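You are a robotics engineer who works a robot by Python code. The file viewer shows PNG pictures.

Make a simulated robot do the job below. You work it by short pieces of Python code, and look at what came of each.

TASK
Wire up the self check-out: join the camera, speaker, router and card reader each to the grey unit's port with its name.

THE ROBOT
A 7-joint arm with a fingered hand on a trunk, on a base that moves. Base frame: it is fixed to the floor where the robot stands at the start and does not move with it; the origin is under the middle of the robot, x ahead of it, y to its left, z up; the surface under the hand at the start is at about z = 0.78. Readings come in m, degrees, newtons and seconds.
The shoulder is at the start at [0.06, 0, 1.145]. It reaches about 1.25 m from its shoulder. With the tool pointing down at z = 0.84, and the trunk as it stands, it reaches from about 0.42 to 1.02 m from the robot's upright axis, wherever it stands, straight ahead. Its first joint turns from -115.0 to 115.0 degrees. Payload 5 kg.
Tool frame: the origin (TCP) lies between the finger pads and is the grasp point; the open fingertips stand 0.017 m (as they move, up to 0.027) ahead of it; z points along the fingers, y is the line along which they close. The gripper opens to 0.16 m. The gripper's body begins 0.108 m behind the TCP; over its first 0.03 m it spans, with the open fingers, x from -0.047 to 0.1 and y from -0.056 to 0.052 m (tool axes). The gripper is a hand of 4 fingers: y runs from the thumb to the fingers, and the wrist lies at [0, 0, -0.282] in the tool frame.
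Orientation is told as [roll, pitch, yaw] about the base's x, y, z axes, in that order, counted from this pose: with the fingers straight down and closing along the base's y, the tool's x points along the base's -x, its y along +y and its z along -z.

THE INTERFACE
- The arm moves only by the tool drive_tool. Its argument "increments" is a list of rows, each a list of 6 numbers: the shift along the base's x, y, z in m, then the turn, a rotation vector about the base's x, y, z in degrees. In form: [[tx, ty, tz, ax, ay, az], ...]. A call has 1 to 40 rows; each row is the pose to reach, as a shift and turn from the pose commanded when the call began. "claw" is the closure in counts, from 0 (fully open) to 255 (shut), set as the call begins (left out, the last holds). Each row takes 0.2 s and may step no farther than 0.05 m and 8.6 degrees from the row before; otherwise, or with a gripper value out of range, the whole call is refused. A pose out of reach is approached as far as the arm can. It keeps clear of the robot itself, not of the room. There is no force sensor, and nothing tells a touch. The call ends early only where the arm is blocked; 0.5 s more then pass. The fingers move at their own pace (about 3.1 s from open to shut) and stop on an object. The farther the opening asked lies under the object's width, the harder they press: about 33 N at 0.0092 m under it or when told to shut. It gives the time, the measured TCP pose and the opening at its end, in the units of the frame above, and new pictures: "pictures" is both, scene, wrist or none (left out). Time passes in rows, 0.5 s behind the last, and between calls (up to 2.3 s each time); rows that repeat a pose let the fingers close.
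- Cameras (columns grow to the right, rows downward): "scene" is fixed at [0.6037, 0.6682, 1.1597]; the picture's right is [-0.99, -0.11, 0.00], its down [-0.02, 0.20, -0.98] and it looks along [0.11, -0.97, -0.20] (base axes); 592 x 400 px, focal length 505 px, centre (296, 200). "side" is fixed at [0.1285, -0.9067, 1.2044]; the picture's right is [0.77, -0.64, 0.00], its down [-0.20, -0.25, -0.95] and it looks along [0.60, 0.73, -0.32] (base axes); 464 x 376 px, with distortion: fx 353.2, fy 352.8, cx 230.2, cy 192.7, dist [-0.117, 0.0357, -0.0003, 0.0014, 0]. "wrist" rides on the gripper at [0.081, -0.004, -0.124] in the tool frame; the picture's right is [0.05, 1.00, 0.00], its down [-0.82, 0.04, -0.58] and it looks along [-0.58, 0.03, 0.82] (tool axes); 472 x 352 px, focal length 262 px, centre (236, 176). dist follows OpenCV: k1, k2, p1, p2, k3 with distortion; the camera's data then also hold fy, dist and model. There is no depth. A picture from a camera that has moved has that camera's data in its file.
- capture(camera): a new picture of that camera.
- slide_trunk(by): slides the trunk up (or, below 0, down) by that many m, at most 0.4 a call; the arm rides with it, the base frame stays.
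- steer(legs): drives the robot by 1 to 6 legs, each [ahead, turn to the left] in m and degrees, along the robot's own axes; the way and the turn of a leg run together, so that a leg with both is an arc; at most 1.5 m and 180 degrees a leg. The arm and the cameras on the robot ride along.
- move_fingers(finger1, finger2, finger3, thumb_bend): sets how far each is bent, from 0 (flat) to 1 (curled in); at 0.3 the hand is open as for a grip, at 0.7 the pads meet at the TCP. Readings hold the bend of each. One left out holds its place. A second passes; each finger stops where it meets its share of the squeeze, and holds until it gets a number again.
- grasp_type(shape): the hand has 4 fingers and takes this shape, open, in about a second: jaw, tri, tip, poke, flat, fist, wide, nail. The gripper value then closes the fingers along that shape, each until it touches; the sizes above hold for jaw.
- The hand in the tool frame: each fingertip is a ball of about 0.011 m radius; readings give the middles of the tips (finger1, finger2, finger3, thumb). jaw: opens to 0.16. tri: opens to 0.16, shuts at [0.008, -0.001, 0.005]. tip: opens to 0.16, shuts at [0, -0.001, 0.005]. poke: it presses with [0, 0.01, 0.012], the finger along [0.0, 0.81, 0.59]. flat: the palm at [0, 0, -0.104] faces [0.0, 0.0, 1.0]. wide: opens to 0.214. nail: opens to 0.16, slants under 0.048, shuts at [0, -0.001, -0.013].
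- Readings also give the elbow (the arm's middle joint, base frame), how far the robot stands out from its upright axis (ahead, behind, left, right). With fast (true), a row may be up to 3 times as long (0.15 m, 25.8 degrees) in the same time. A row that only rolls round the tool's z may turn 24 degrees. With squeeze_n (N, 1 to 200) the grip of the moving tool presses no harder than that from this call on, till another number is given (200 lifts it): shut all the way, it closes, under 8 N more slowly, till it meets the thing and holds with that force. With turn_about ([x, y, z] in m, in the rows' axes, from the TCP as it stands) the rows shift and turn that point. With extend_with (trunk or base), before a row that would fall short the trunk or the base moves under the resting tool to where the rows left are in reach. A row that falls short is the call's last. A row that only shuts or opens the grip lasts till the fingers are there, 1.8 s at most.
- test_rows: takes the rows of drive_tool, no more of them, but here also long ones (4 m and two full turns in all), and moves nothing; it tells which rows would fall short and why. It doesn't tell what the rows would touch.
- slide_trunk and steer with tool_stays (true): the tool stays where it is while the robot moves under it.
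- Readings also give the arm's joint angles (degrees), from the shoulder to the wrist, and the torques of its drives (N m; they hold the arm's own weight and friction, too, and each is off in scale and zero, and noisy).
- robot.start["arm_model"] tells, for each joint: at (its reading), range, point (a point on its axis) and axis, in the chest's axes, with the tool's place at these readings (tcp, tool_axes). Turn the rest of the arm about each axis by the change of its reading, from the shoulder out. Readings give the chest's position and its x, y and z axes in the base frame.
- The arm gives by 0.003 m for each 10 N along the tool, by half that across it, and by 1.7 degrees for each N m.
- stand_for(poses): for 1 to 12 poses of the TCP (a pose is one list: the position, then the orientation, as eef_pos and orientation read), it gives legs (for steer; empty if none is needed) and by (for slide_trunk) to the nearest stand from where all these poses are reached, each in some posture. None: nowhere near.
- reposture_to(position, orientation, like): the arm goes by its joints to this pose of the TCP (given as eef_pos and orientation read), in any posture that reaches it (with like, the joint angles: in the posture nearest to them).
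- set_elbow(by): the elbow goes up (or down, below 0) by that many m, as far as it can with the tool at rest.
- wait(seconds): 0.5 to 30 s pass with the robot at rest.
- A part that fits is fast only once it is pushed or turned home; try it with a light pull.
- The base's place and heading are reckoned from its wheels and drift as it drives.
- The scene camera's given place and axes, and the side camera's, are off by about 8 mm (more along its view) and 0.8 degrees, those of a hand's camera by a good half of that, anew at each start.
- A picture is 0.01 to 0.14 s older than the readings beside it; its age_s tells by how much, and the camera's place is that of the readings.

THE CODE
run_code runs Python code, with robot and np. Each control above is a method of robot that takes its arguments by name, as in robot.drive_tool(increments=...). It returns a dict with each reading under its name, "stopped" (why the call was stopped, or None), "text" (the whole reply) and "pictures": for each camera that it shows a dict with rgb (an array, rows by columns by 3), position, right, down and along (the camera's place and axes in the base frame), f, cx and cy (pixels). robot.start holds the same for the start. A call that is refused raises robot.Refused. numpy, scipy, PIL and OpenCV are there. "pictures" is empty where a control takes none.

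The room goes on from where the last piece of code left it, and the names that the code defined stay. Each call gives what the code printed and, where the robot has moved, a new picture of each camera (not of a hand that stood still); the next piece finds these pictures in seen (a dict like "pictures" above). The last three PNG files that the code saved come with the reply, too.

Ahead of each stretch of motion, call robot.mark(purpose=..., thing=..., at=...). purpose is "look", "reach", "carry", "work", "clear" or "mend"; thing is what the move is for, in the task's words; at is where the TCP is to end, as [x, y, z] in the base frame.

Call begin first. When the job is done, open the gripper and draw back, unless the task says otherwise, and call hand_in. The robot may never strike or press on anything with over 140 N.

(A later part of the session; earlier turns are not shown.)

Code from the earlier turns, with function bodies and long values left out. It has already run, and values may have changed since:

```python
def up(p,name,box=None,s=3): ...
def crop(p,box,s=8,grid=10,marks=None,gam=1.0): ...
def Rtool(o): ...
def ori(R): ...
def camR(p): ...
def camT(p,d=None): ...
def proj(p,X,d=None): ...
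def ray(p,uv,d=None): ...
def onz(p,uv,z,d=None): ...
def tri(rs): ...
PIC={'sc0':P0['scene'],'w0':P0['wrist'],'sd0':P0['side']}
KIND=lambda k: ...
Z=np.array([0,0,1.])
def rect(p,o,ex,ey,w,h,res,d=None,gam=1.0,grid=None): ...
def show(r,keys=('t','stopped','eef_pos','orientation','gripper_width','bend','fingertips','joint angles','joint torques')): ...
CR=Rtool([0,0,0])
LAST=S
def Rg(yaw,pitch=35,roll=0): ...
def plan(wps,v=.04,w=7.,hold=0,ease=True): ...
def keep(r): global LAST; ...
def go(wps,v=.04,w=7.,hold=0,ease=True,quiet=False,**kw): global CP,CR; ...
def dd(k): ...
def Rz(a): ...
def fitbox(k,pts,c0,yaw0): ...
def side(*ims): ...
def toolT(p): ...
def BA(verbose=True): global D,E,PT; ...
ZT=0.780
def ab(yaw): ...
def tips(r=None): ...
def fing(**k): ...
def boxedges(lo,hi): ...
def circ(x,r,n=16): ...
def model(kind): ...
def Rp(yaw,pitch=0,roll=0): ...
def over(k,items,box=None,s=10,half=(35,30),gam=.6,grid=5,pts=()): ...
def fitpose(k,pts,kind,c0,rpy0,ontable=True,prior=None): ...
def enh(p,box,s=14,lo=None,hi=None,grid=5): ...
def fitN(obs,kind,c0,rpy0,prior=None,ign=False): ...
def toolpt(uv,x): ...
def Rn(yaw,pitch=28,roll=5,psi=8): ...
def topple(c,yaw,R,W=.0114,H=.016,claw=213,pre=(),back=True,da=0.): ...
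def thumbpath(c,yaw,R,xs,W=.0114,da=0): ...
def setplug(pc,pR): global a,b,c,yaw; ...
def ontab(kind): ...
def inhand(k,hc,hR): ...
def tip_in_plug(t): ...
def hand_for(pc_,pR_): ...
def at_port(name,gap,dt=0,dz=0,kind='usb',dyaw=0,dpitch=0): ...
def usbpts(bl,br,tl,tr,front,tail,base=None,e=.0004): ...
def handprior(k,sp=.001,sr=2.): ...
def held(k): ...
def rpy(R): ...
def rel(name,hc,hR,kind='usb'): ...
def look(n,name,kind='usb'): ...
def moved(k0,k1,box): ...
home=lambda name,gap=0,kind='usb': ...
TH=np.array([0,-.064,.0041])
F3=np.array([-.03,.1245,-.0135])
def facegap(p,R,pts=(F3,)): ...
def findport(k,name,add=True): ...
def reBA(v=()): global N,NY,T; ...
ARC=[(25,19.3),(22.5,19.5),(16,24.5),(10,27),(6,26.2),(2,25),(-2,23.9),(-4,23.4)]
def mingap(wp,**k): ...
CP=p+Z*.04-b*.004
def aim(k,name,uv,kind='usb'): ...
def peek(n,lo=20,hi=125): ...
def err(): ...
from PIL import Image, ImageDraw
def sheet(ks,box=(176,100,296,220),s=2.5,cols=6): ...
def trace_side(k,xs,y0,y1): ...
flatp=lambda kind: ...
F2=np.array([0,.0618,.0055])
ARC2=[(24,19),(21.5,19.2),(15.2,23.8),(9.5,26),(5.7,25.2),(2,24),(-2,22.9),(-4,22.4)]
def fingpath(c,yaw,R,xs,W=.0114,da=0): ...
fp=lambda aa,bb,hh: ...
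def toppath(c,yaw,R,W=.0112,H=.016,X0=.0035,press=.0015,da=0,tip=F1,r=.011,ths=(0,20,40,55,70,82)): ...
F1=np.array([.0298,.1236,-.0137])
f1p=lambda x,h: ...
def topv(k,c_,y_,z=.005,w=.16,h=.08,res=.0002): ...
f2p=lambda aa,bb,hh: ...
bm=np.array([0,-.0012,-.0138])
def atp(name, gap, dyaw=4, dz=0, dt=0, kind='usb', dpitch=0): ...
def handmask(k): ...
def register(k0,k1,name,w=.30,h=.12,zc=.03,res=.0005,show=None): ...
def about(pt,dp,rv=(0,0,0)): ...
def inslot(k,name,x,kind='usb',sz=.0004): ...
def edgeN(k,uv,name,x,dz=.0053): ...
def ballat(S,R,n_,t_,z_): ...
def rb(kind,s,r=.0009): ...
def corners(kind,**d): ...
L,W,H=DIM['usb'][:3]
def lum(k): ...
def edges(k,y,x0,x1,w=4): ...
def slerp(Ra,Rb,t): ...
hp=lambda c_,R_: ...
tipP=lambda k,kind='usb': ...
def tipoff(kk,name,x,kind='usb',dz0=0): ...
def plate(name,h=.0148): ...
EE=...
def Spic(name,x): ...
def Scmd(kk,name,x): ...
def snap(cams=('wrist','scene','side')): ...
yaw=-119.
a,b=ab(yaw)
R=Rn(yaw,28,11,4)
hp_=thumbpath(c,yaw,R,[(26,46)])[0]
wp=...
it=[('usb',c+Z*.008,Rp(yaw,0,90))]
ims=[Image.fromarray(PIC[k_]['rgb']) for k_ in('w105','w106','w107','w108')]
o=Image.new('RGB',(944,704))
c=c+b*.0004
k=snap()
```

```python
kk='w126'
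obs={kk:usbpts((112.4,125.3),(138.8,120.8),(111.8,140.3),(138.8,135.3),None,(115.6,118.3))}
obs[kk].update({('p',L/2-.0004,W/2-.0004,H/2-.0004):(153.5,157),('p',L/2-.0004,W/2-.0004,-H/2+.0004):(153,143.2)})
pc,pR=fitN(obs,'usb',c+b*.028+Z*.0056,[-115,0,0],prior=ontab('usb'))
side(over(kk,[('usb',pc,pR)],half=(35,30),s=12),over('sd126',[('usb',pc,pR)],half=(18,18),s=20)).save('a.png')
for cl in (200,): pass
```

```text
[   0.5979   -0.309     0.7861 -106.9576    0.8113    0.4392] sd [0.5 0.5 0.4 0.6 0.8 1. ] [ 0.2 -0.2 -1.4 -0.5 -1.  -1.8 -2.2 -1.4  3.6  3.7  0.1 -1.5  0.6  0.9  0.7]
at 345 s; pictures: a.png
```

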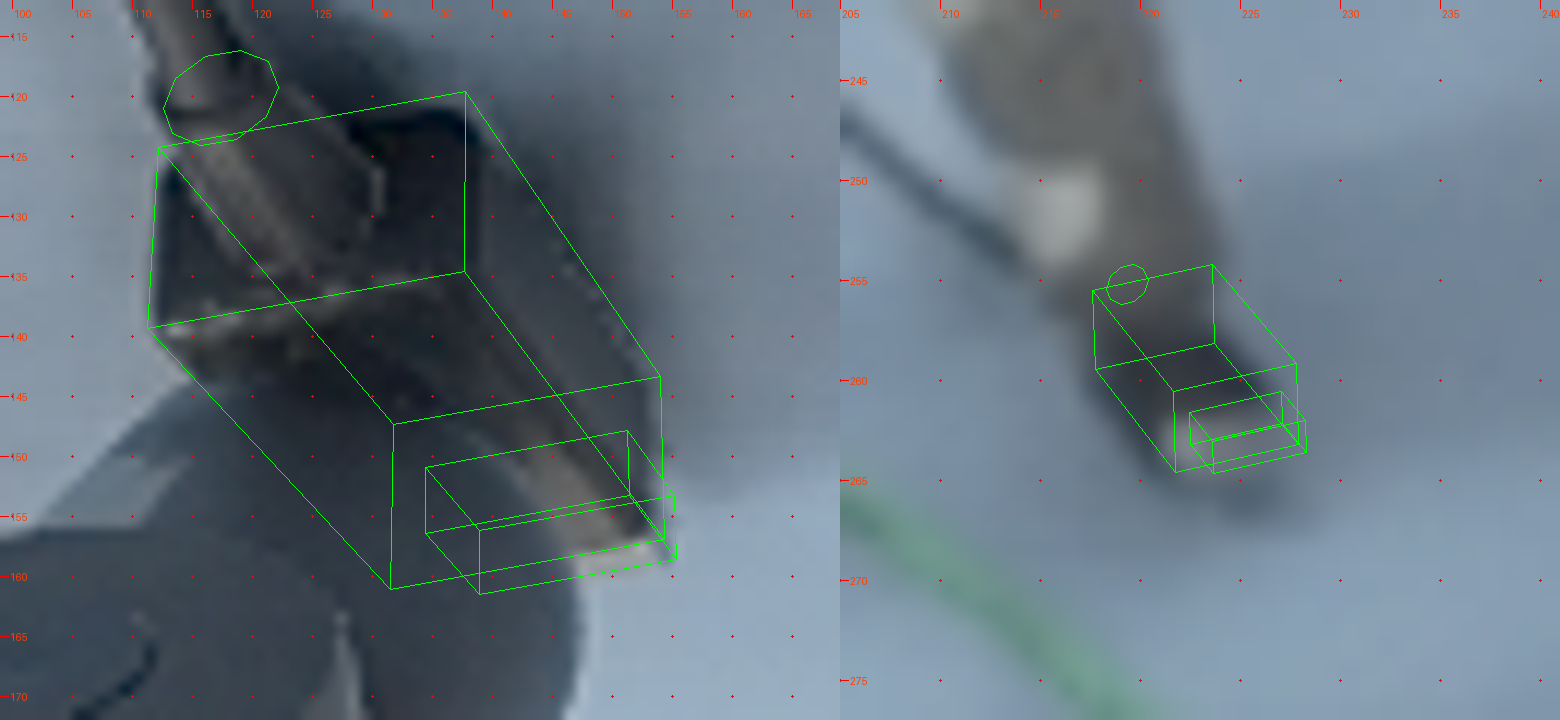

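```python
pc=np.array([.5968,-.3087,ZT+.0056]);pR=Rp(-107.5);setplug(pc,pR)
R=Rn(yaw,32,8,1)
def grip_at(pc,yaw,R,da,db,h):
    a,b=ab(yaw);return (np.r_[pc[:2],ZT]+a*da*1e-3+b*db*1e-3+Z*h*1e-3-R@bm,R)
hv=grip_at(pc,yaw,R,-15,-2,36)
robot.mark(purpose='reach',thing='second black USB plug',at=grip_at(pc,yaw,R,-15,-2,19.3)[0].round(4).tolist())
go([(CP+Z*.007,CR)],v=.007,quiet=True)
go([(CP*.5+hv[0]*.5+Z*.012,slerp(CR,R,.5)),hv],v=.011,claw=200,hold=2)
k=snap();kk='w%d'%k
side(over(kk,[('usb',pc,pR)],half=(32,30),s=12),enh(PIC[kk],tuple(np.r_[np.round(proj(PIC[kk],pc,dd(kk)))-[32,30],np.round(proj(PIC[kk],pc,dd(kk)))+[32,30]].astype(int)),12,lo=0,hi=110)).save('a.png')
```

```text
{'t': 348.3, 'stopped': None, 'eef_pos': [0.6011, -0.302, 0.8056], 'orientation': [9.3, -31.7, -111.5], 'gripper_width': 0.0364, 'bend': [0.02, 0.66, 0.02, 0.51], 'fingertips': [[0.0309, 0.1227, -0.0129], [-0.0004, 0.0282, -0.0121], [-0.0293, 0.1241, -0.0152], [0.0001, -0.0311, -0.0141]], 'joint angles': [-19.3, 56.0, -42.9, 116.3, 6.7, 14.2, 4.8], 'joint torques': [0.97, -39.08, -17.15, -6.78, -0.3, -0.7, -0.41]}
rows 10 err mm [ 1.1 -0.4  1. ] deg [-0.01  0.1  -0.09]
snap 127
at 348 s; pictures: scene, wrist, side, a.png
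```

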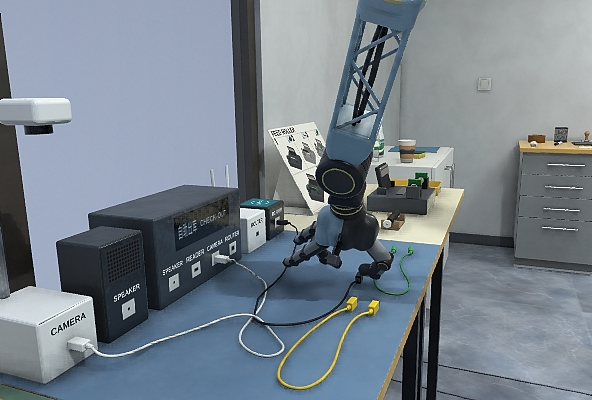

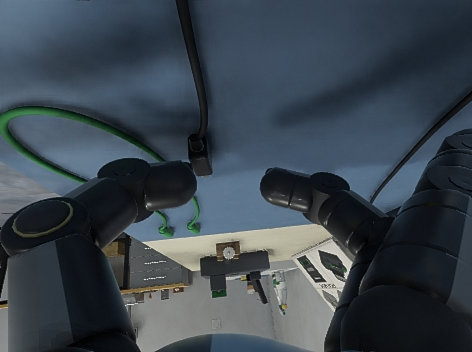

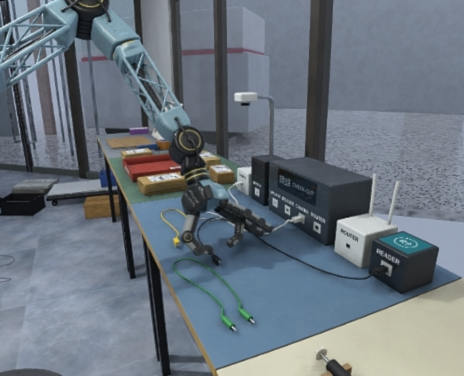

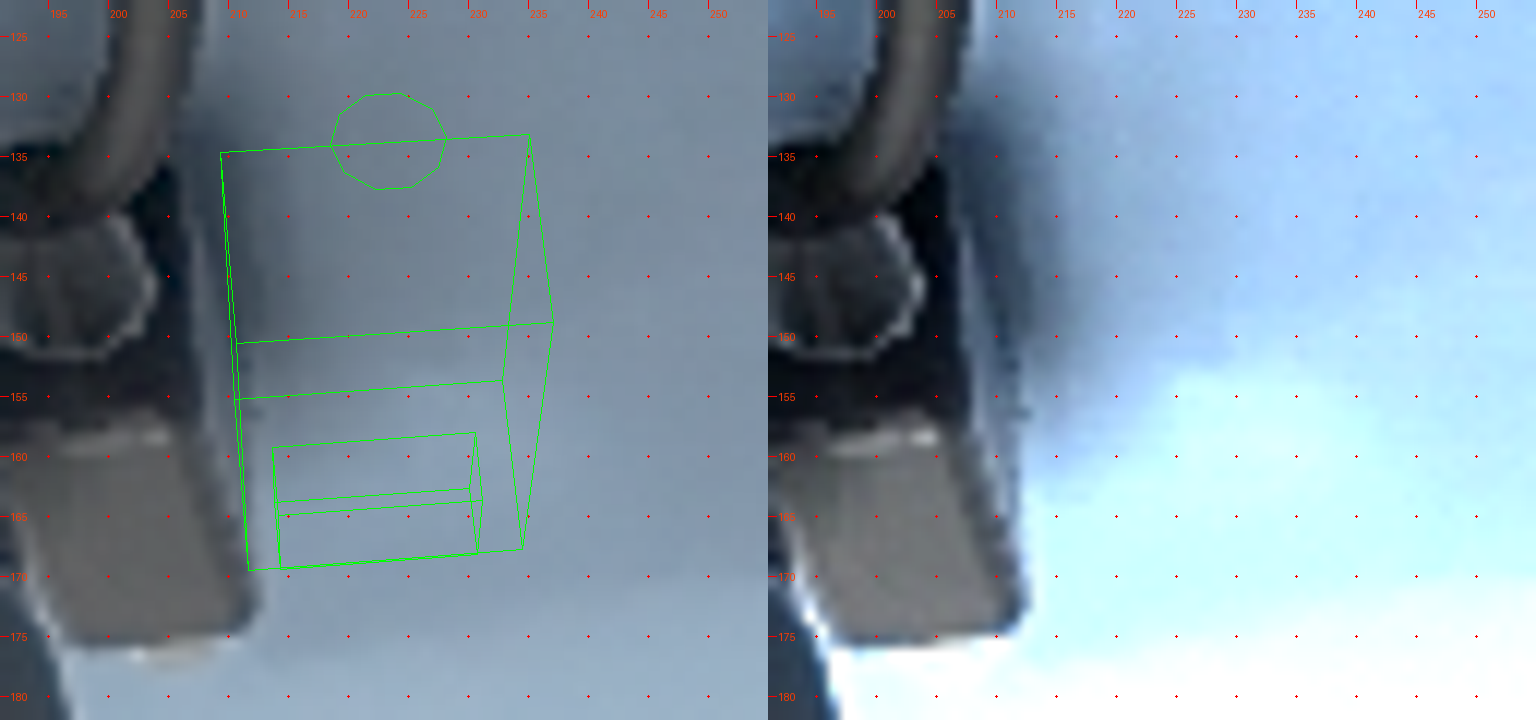

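```python
kk='w127'
enh(PIC[kk],(178,125,222,185),16,lo=0,hi=110).save('a.png')
c0=np.array([.583,-.305,ZT+.008]);it=[('usb',c0,Rp(-110,0,90))]
side(over(kk,it,half=(25,30),s=12),over('sc127',it,half=(18,18),s=20)).save('b.png')
```

```text
at 348 s; pictures: a.png, b.png
```

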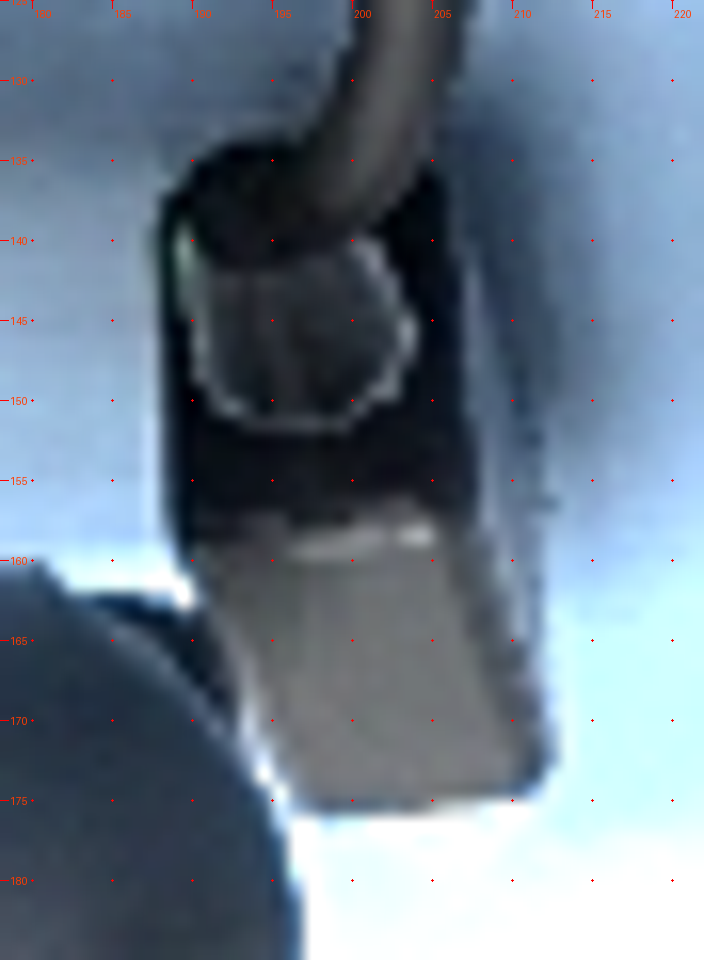

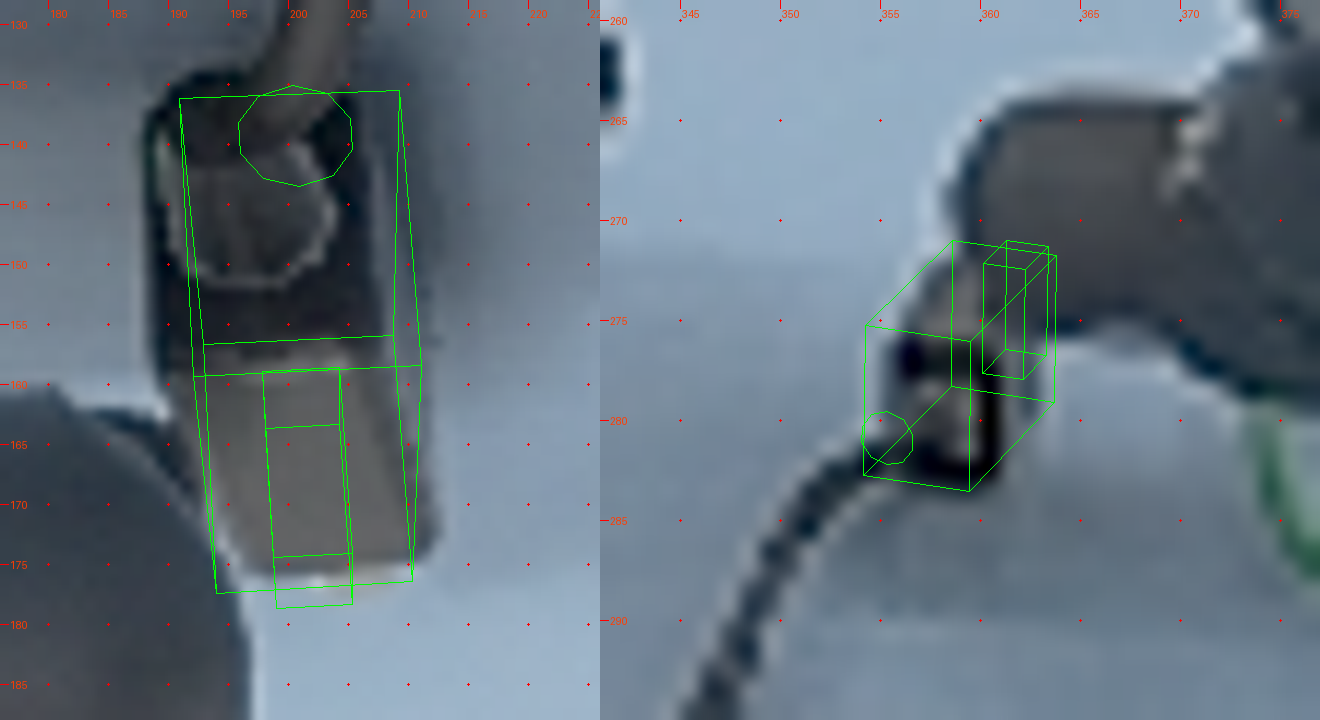

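```python
e=.0004
obs={kk:{('p',-L/2+e,-W/2+e,H/2):(187.8,136.5),('p',-L/2+e,-W/2+e,-H/2):(205.8,135.3),('p',-L/2,W/2,H/2):(188.7,158.6),('p',-L/2,W/2,-H/2):(208,157.3),('p',L/2-e,W/2-e,H/2-e):(196.3,175.8),('p',L/2-e,W/2-e,-H/2+e):(212.3,174.6),('p',-L/2-.009,0,0):(194.5,137.8)}}
pc,pR=fitN(obs,'usb',c0,[-103,0,90],prior=ontab('usb'))
setplug(pc,pR);print(yaw,c)
R=Rn(yaw,28,-2.5,0)
hv=fingpath(c,yaw,R,[(26,40)],da=-.002)[0]
pth=fingpath(c,yaw,R,[(25,29)]+ARC2+[(-6,21.6)],da=-.002)
for p_,R_ in (hv,pth[1],pth[-1]):print(p_,np.round(p_+np.array([TH,F1,F3,F2])@R_.T-[0,0,ZT],4).tolist())
o=np.array([.56,-.30,ZT+.002])
Image.fromarray(rect(PIC['w127'],o,np.array([0,-1,0.]),np.array([-1,0,0.]),.2,.24,.00025,dd('w127'),grid=.02)).save('a.png')
```

```text
[   0.5833   -0.3034    0.7881 -102.4174   -0.4265   90.3554] sd [0.3 0.5 0.3 0.6 0.6 0.9] [ 0.1  0.2  0.6 -1.2 -0.4  0.6 -0.9 -0.7  0.7  0.6 -0.8 -0.2  0.7  0.7 -0. ]
-102.41740663825061 [ 0.5833 -0.3034  0.78  ]
[ 0.544  -0.2901  0.8275] [[0.481, -0.2781, 0.0467], [0.6716, -0.2846, 0.0403], [0.6623, -0.3367, 0.0681], [0.6036, -0.3058, 0.04]]
[ 0.5421 -0.2896  0.8065] [[0.4791, -0.2777, 0.0257], [0.6696, -0.2842, 0.0193], [0.6603, -0.3363, 0.0471], [0.6016, -0.3054, 0.019]]
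[ 0.5128 -0.2832  0.8091] [[0.4498, -0.2713, 0.0283], [0.6403, -0.2777, 0.0219], [0.631, -0.3298, 0.0497], [0.5723, -0.2989, 0.0216]]
at 348 s; pictures: a.png
```

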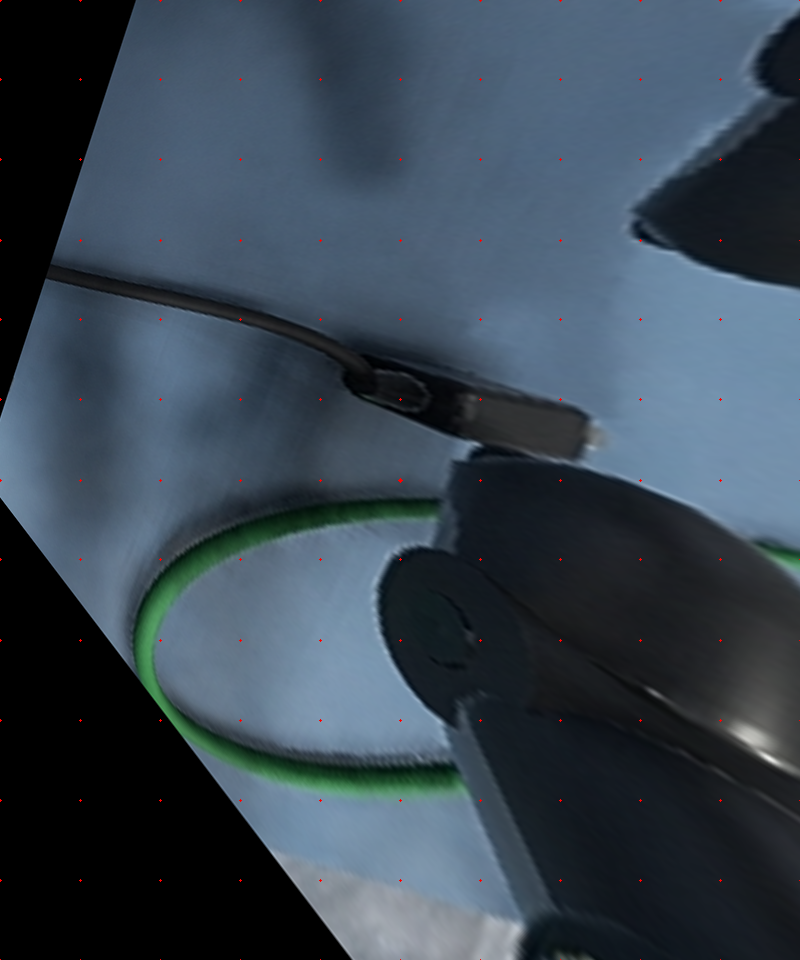

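```python
robot.mark(purpose='mend',thing='lay the second black USB plug flat the other way',at=pth[-1][0].round(4).tolist())
go([(CP*.7+hv[0]*.3+Z*.014,slerp(CR,R,.3)),hv],v=.012,claw=92,hold=1)
k=snap(('wrist',));kk='w%d'%k
print('F2',LAST['fingertips'][1],F2, 'ball rel',(tips()[1]-c)@np.c_[a,b,Z]*1e3)
over(kk,[('usb',pc,pR)],half=(40,40),s=10).save('a.png')
```

```text
{'t': 350.5, 'stopped': None, 'eef_pos': [0.5454, -0.2909, 0.8279], 'orientation': [-2.9, -27.9, -101.0], 'gripper_width': 0.0989, 'bend': [0.02, 0.45, 0.02, 0.46], 'fingertips': [[0.0292, 0.1215, -0.0128], [-0.0002, 0.0617, 0.0078], [-0.0293, 0.1241, -0.0152], [-0.001, -0.0639, 0.0039]], 'joint angles': [-15.1, 48.6, -39.5, 120.5, 1.8, 20.0, -3.9], 'joint torques': [0.71, -36.04, -15.69, -8.15, -0.22, -0.3, -0.54]}
rows 9 err mm [ 1.4 -0.8  0.4] deg [0.08 0.05 0.06]
snap 128
F2 [-0.0002, 0.0617, 0.0078] [0.     0.0618 0.0055] ball rel [-0.2849 21.6375 38.3503]
at 351 s; pictures: scene, wrist, side, a.png
```

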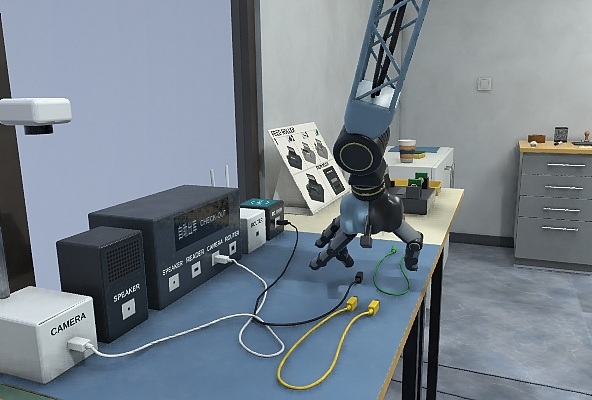

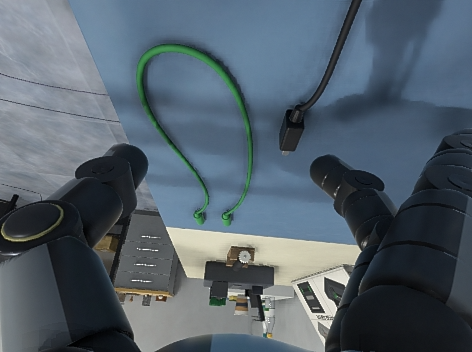

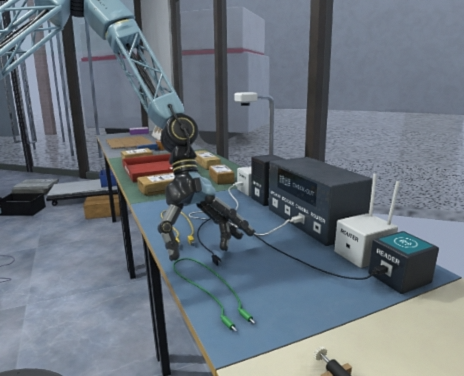

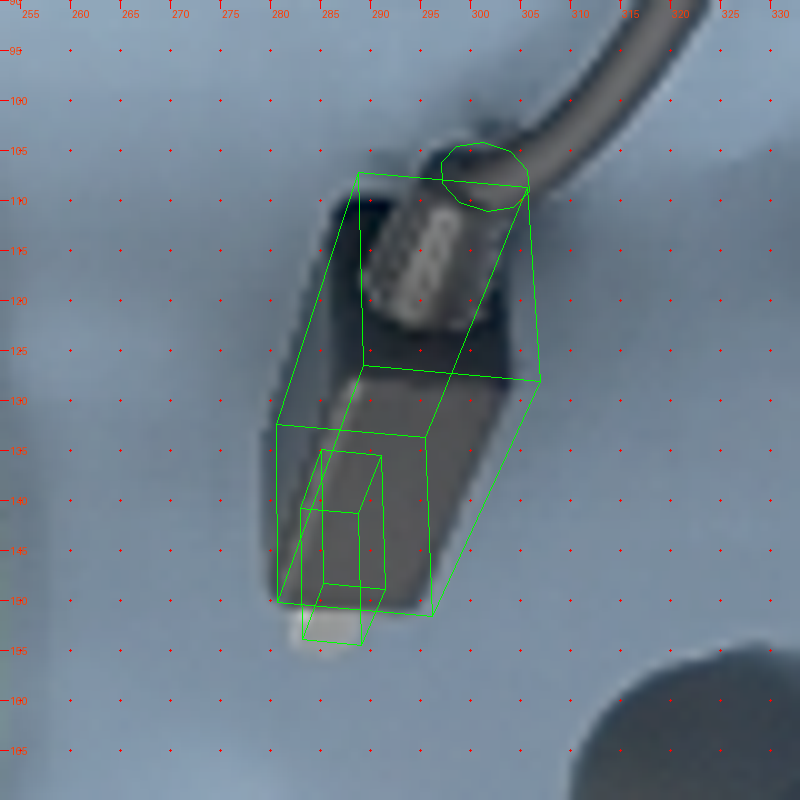

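```python
c=c-b*.001+Z*.0007
pth=fingpath(c,yaw,R,[(25,29)]+ARC2+[(-6,21.6)],da=-.002)
go(pth,v=[.01,.007,.004]+[.0035]*7);err()
k=snap();kk='w%d'%k
side(crop(PIC[kk],(270,100,370,190),9,10,gam=.6),crop(PIC['sd%d'%k],(190,240,235,280),18,10,gam=.6)).save('a.png')
```

```text
{'t': 353.8, 'stopped': None, 'eef_pos': [0.5115, -0.2832, 0.811], 'orientation': [-2.5, -27.9, -101.3], 'gripper_width': 0.1035, 'bend': [0.02, 0.43, 0.02, 0.45], 'fingertips': [[0.0292, 0.1215, -0.0128], [-0.0001, 0.0641, 0.0066], [-0.0293, 0.1241, -0.0152], [-0.0007, -0.0632, 0.0045]], 'joint angles': [-15.5, 49.1, -39.1, 125.0, 2.2, 15.0, -3.2], 'joint torques': [-0.65, -33.81, -14.24, -5.16, -0.21, 0.15, -0.52]}
rows 14 err mm [-0.3 -0.2  1.2] deg [ 0.01 -0.3  -0.06]
short by N,T,Z [ 0.2  0.3 -1.2]
snap 129
at 354 s; pictures: scene, wrist, side, a.png
```

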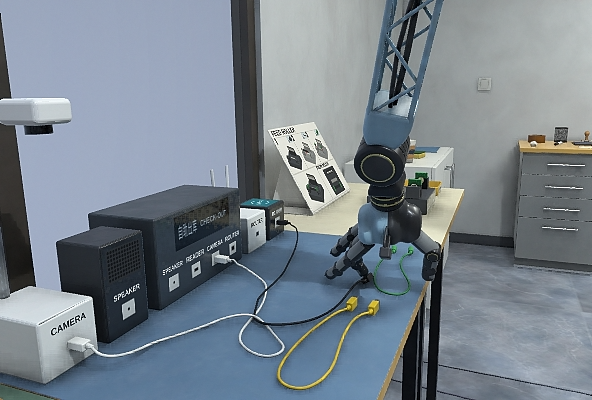

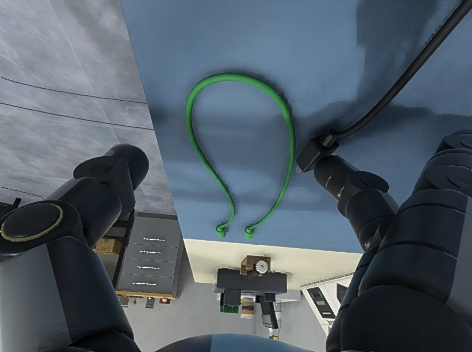

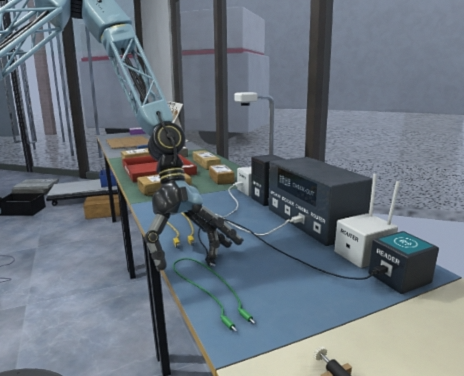

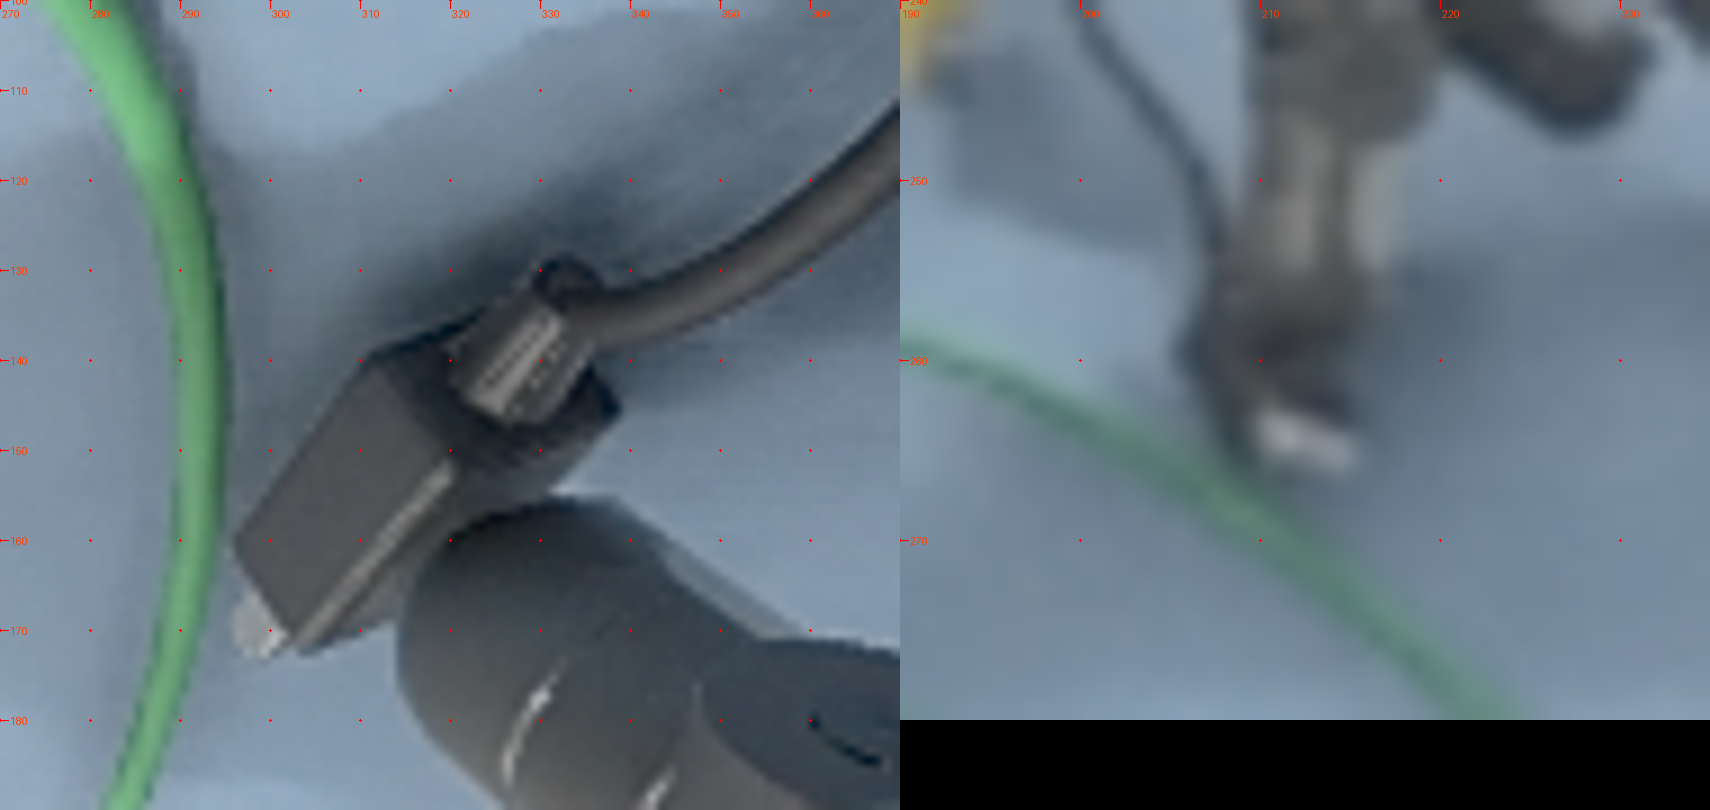

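```python
kk='w129'
obs={kk:{('p',-L/2+e,W/2-e,H/2-e):(310.3,139.8),('p',-L/2+e,W/2-e,-H/2+e):(321,151.5),('p',-L/2+e,-W/2+e,-H/2+e):(339,145.3),('p',L/2-e,W/2-e,H/2-e):(295.8,161),('p',L/2-e,W/2-e,-H/2+e):(303.5,172.5),('p',-L/2-.009,0,0):(332.5,132)}}
pc2,pR2=fitN(obs,'usb',pc-b*.012,[-103,0,150],prior=ontab('usb'))
Rt,pt=toolT(PIC[kk]);ball=pt+Rt@np.array([0,.0630,.0066])
print('ball in plug',(ball-pc2)@pR2*1e3,'a,b,h',(ball-np.r_[pc2[:2],ZT])@np.c_[a,b,Z]*1e3)
print('pivot',(pc2+pR2@[0,-W/2,H/2]-np.r_[pc2[:2],ZT])@np.c_[a,b,Z]*1e3)
over(kk,[('usb',pc2,pR2)],half=(40,40),s=10).save('a.png')
```

```text
[   0.5674   -0.2983    0.789  -108.6443   -0.8106  149.37  ] sd [0.2 0.5 0.3 0.6 0.8 1.3] [ 0.8 -1.9 -1.2  1.7  0.9 -1.3 -0.7 -0.1  0.2  1.3 -0.   0.8 -0.4]
ball in plug [ -0.0067  -0.4268 -15.1289] a,b,h [ 0.6892  8.048  21.7587]
pivot [0.5623 3.9932 0.0658]
at 354 s; pictures: a.png
```

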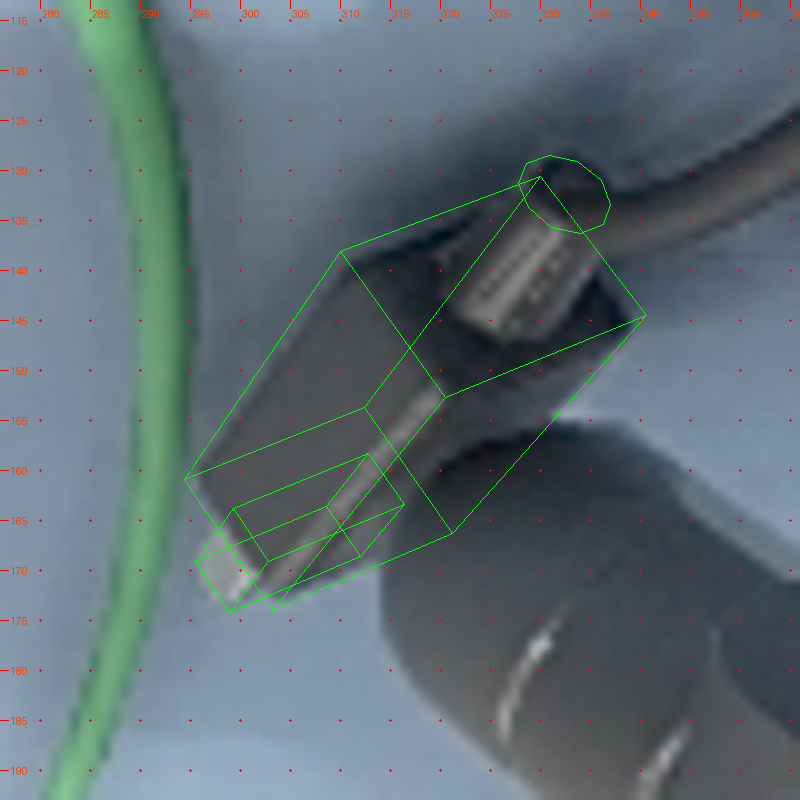

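```python
P_=CP.copy()
go([(P_-b*.008+Z*.0003,CR),(P_-b*.0135-Z*.0006,CR),(P_-b*.015-Z*.0016,CR)],v=.003);err()
k=snap();kk='w%d'%k
side(crop(PIC[kk],(270,100,370,190),9,10,gam=.6),crop(PIC['sd%d'%k],(190,240,235,280),18,10,gam=.6)).save('a.png')
```

```text
{'t': 355.7, 'stopped': None, 'eef_pos': [0.499, -0.2793, 0.813], 'orientation': [-1.5, -27.9, -101.7], 'gripper_width': 0.1023, 'bend': [0.02, 0.44, 0.02, 0.44], 'fingertips': [[0.0292, 0.1215, -0.0128], [0.0001, 0.0619, 0.0061], [-0.0293, 0.1241, -0.0152], [0.0002, -0.0638, 0.0042]], 'joint angles': [-16.0, 48.5, -39.5, 127.4, 2.2, 12.6, -3.0], 'joint torques': [0.93, -30.28, -11.69, -2.18, -0.08, 0.51, -0.79]}
rows 7 err mm [1.9 0.4 4.8] deg [-0.16 -1.17  0.01]
short by N,T,Z [-1.7 -0.9 -4.8]
snap 130
at 356 s; pictures: scene, wrist, side, a.png
```

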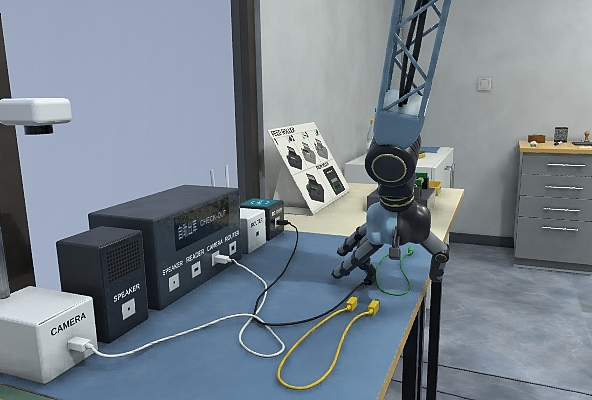

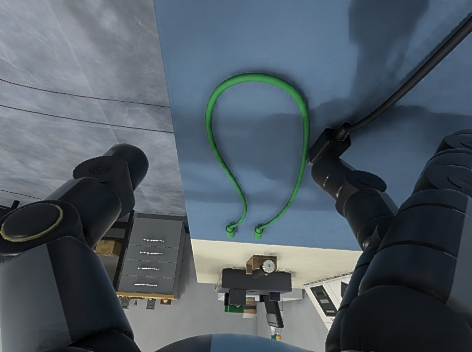

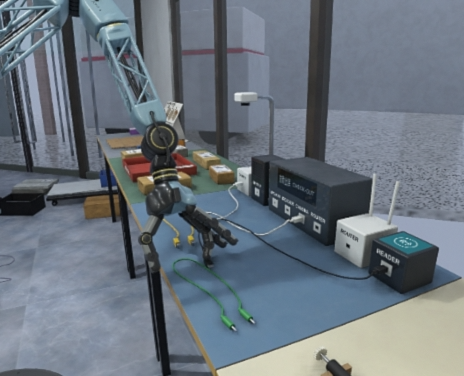

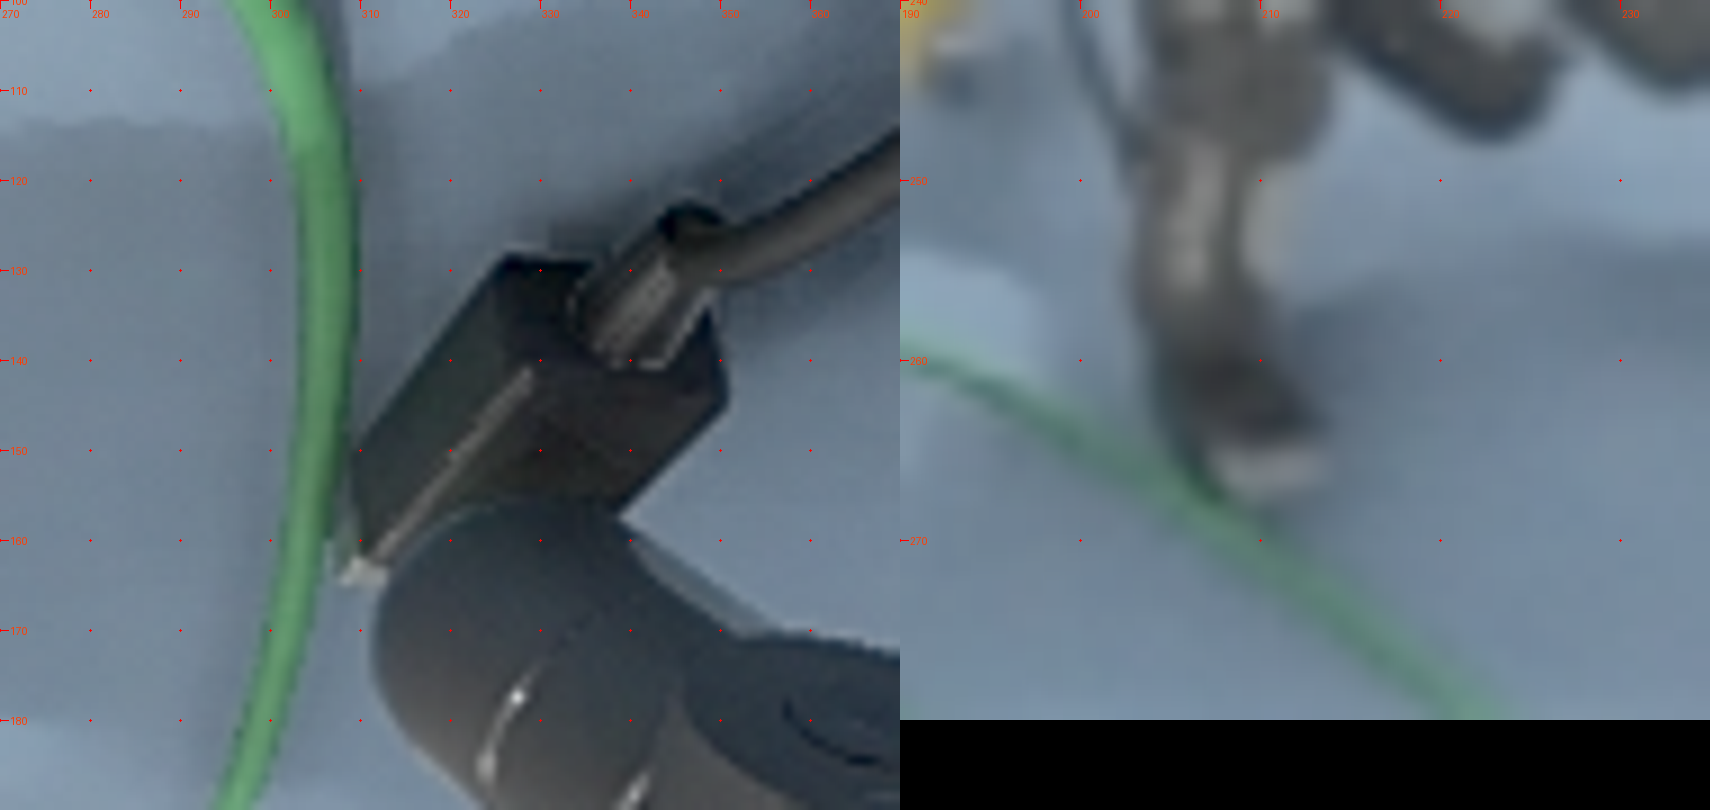

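```python
kk='w130'
obs={kk:{('p',-L/2+e,-W/2+e,-H/2+e):(326,128),('p',-L/2+e,-W/2+e,H/2-e):(328.8,141),('p',-L/2+e,W/2-e,H/2-e):(351.3,144),('p',L/2-e,-W/2+e,-H/2+e):(309,150),('p',L/2-e,-W/2+e,H/2-e):(310.5,162),('p',-L/2-.009,0,0):(346.5,126)}}
pc,pR=fitN(obs,'usb',pc2,[-108,0,0],prior=ontab('usb'));setplug(pc,pR)
R=Rn(yaw,32,8,1)
hv=grip_at(pc,yaw,R,-15,-2,36)
robot.mark(purpose='reach',thing='second black USB plug',at=grip_at(pc,yaw,R,-15,-2,19.3)[0].round(4).tolist())
go([(CP+Z*.012,CR)],v=.008,quiet=True)
go([(CP*.5+hv[0]*.5+Z*.012,slerp(CR,R,.5)),hv],v=.012,claw=200,hold=1)
k=snap();kk='w%d'%k
u=np.round(proj(PIC[kk],pc,dd(kk))).astype(int)
side(over(kk,[('usb',pc,pR)],half=(32,30),s=12),enh(PIC[kk],(u[0]-32,u[1]-30,u[0]+32,u[1]+30),12,lo=0,hi=110)).save('a.png')
```

```text
[   0.562    -0.296     0.7856 -108.8209    0.       -0.9299] sd [0.2 0.9 0.4 0.7 0.9 1.3] [-0.  -1.4 -1.2  0.3  0.7  0.1 -0.1 -0.1 -0.1  1.3  0.6  0.4 -0.5]
{'t': 359.0, 'stopped': None, 'eef_pos': [0.5664, -0.2884, 0.8045], 'orientation': [9.4, -31.8, -112.6], 'gripper_width': 0.0352, 'bend': [0.04, 0.67, 0.02, 0.5], 'fingertips': [[0.0301, 0.1209, -0.0111], [-0.0001, 0.0274, -0.0121], [-0.0303, 0.1232, -0.0124], [0.0004, -0.0321, -0.0136]], 'joint angles': [-21.4, 55.1, -43.5, 121.3, 7.1, 11.6, 6.2], 'joint torques': [-0.05, -37.92, -17.63, -5.42, -0.22, -0.73, -0.4]}
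rows 9 err mm [ 1.   0.6 -0.1] deg [-0.13  0.06  0.19]
snap 131
at 359 s; pictures: scene, wrist, side, a.png
```

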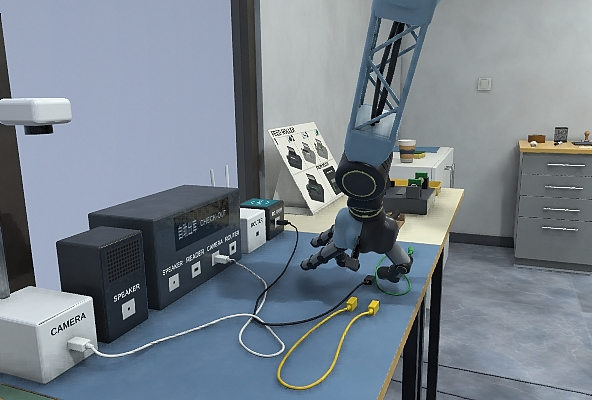

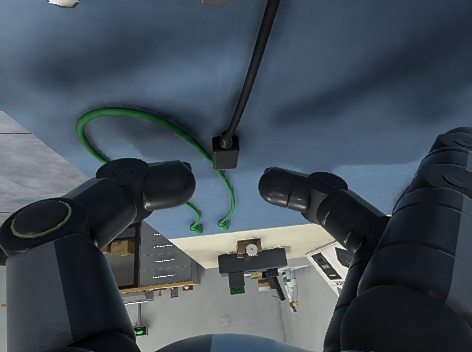

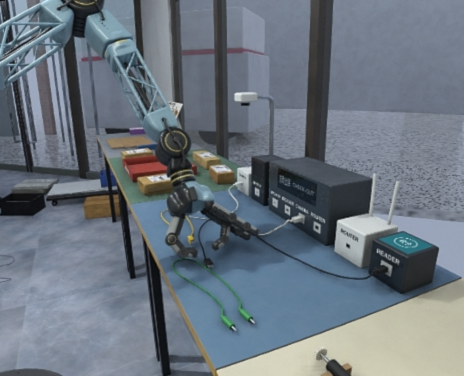

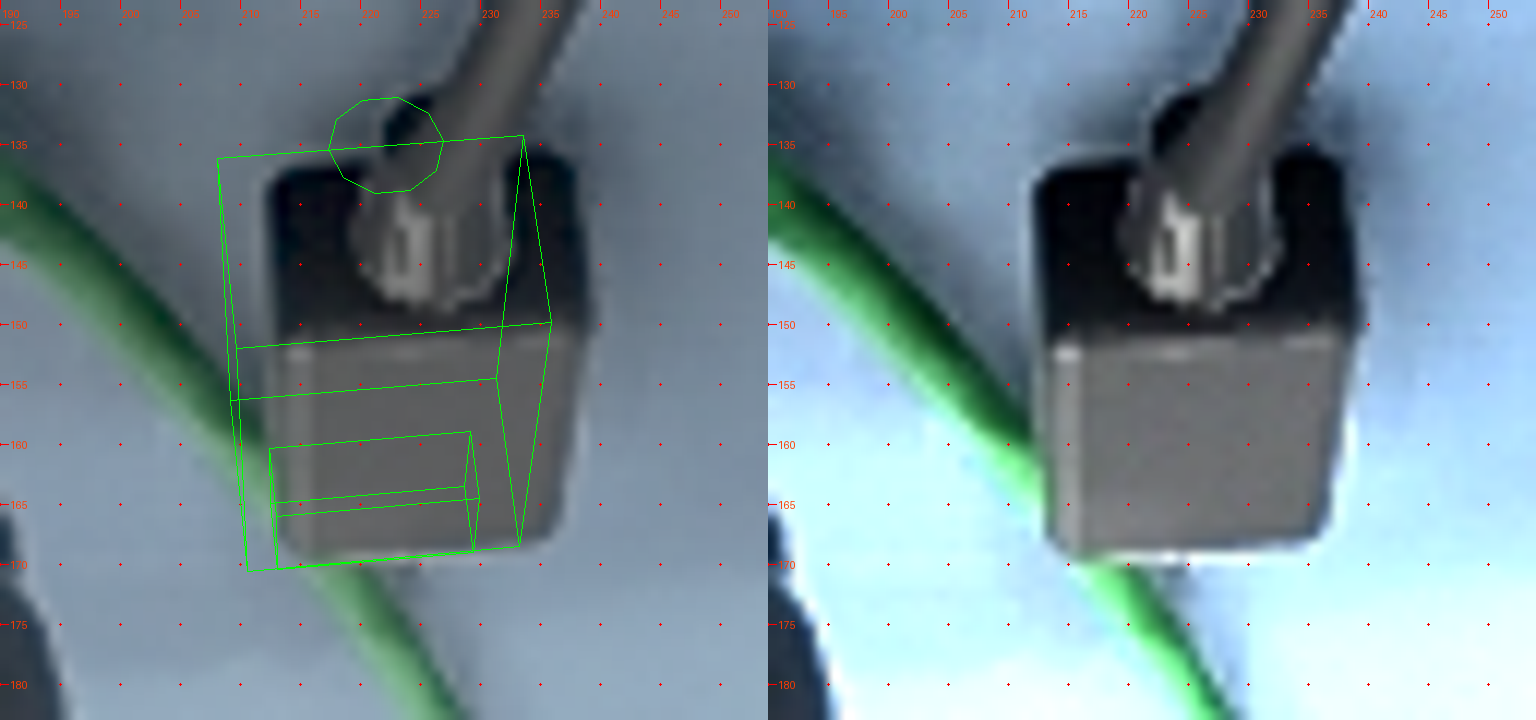

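```python
kk='w131'
obs={kk:usbpts((212.2,137.5),(237.5,135.5),(212.8,151.7),(239.3,150.2),168.9,(226.3,134.8),base=(226,142.7))}
obs[kk].update({('p',L/2-e,-W/2+e,H/2-e):(213.8,169.4),('p',L/2-e,W/2-e,H/2-e):(236.2,168.2)})
pc,pR=fitN(obs,'usb',pc,[-108,0,0],prior=ontab('usb'));setplug(pc,pR)
def off(kk):return np.array(EE[kk])-toolT(PIC[kk])[1]
print(np.array([off(k_)@toolT(PIC[k_])[0] for k_ in EE if k_ in PIC]).mean(0)*1e3,off(kk)@toolT(PIC[kk])[0]*1e3)
R=Rn(yaw,32,8,.5)
g=grip_at(pc+off(kk),yaw,R,-14.5,-2,19.2);print(g[0],g[0]-CP)
go([(g[0]+Z*.008,R),g],v=.005,claw=218,hold=0)
k=snap(('wrist',));kk='w%d'%k
Rt,pt=toolT(PIC[kk]);print('balls in plug',(pt+np.array(LAST['fingertips'])[[1,3]]@Rt.T-pc)@pR*1e3)
side(over(kk,[('usb',pc,pR)],half=(36,30),s=11),crop(PIC[kk],(190,140,262,200),11,5,gam=.6)).save('a.png')
```

```text
[   0.5641   -0.2968    0.7857 -108.7975   -0.2145    0.672 ] sd [0.2 0.6 0.3 0.6 0.6 1. ] [-0.2 -1.5  0.1 -0.   0.9 -0.   0.3  0.   0.  -0.4  0.5 -0.8  0.6  0.8  0.4 -0.8  0.1  0. ]
[-0.4362 -0.7959 -0.4251] [-0.3675 -1.8751 -0.2623]
[ 0.5654 -0.2899  0.7878] [ 0.     -0.0009 -0.0168]
{'t': 360.5, 'stopped': None, 'eef_pos': [0.5661, -0.2899, 0.7882], 'orientation': [9.5, -31.9, -113.2], 'gripper_width': 0.023, 'bend': [0.01, 0.7, 0.08, 0.55], 'fingertips': [[0.0295, 0.1243, -0.0142], [0.0005, 0.0224, -0.0119], [-0.0297, 0.1157, -0.0076], [-0.0001, -0.0247, -0.0133]], 'joint angles': [-20.7, 56.8, -42.5, 120.6, 7.8, 10.9, 6.8], 'joint torques': [0.71, -37.01, -16.25, -5.6, -0.25, -0.79, -0.46]}
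rows 5 err mm [ 0.7 -0.   0.4] deg [-0.26  0.03  0.12]
snap 132
balls in plug [[-12.539   20.8314  14.9103]
 [-12.346  -26.0779  10.4143]]
at 361 s; pictures: scene, wrist, side, a.png
```

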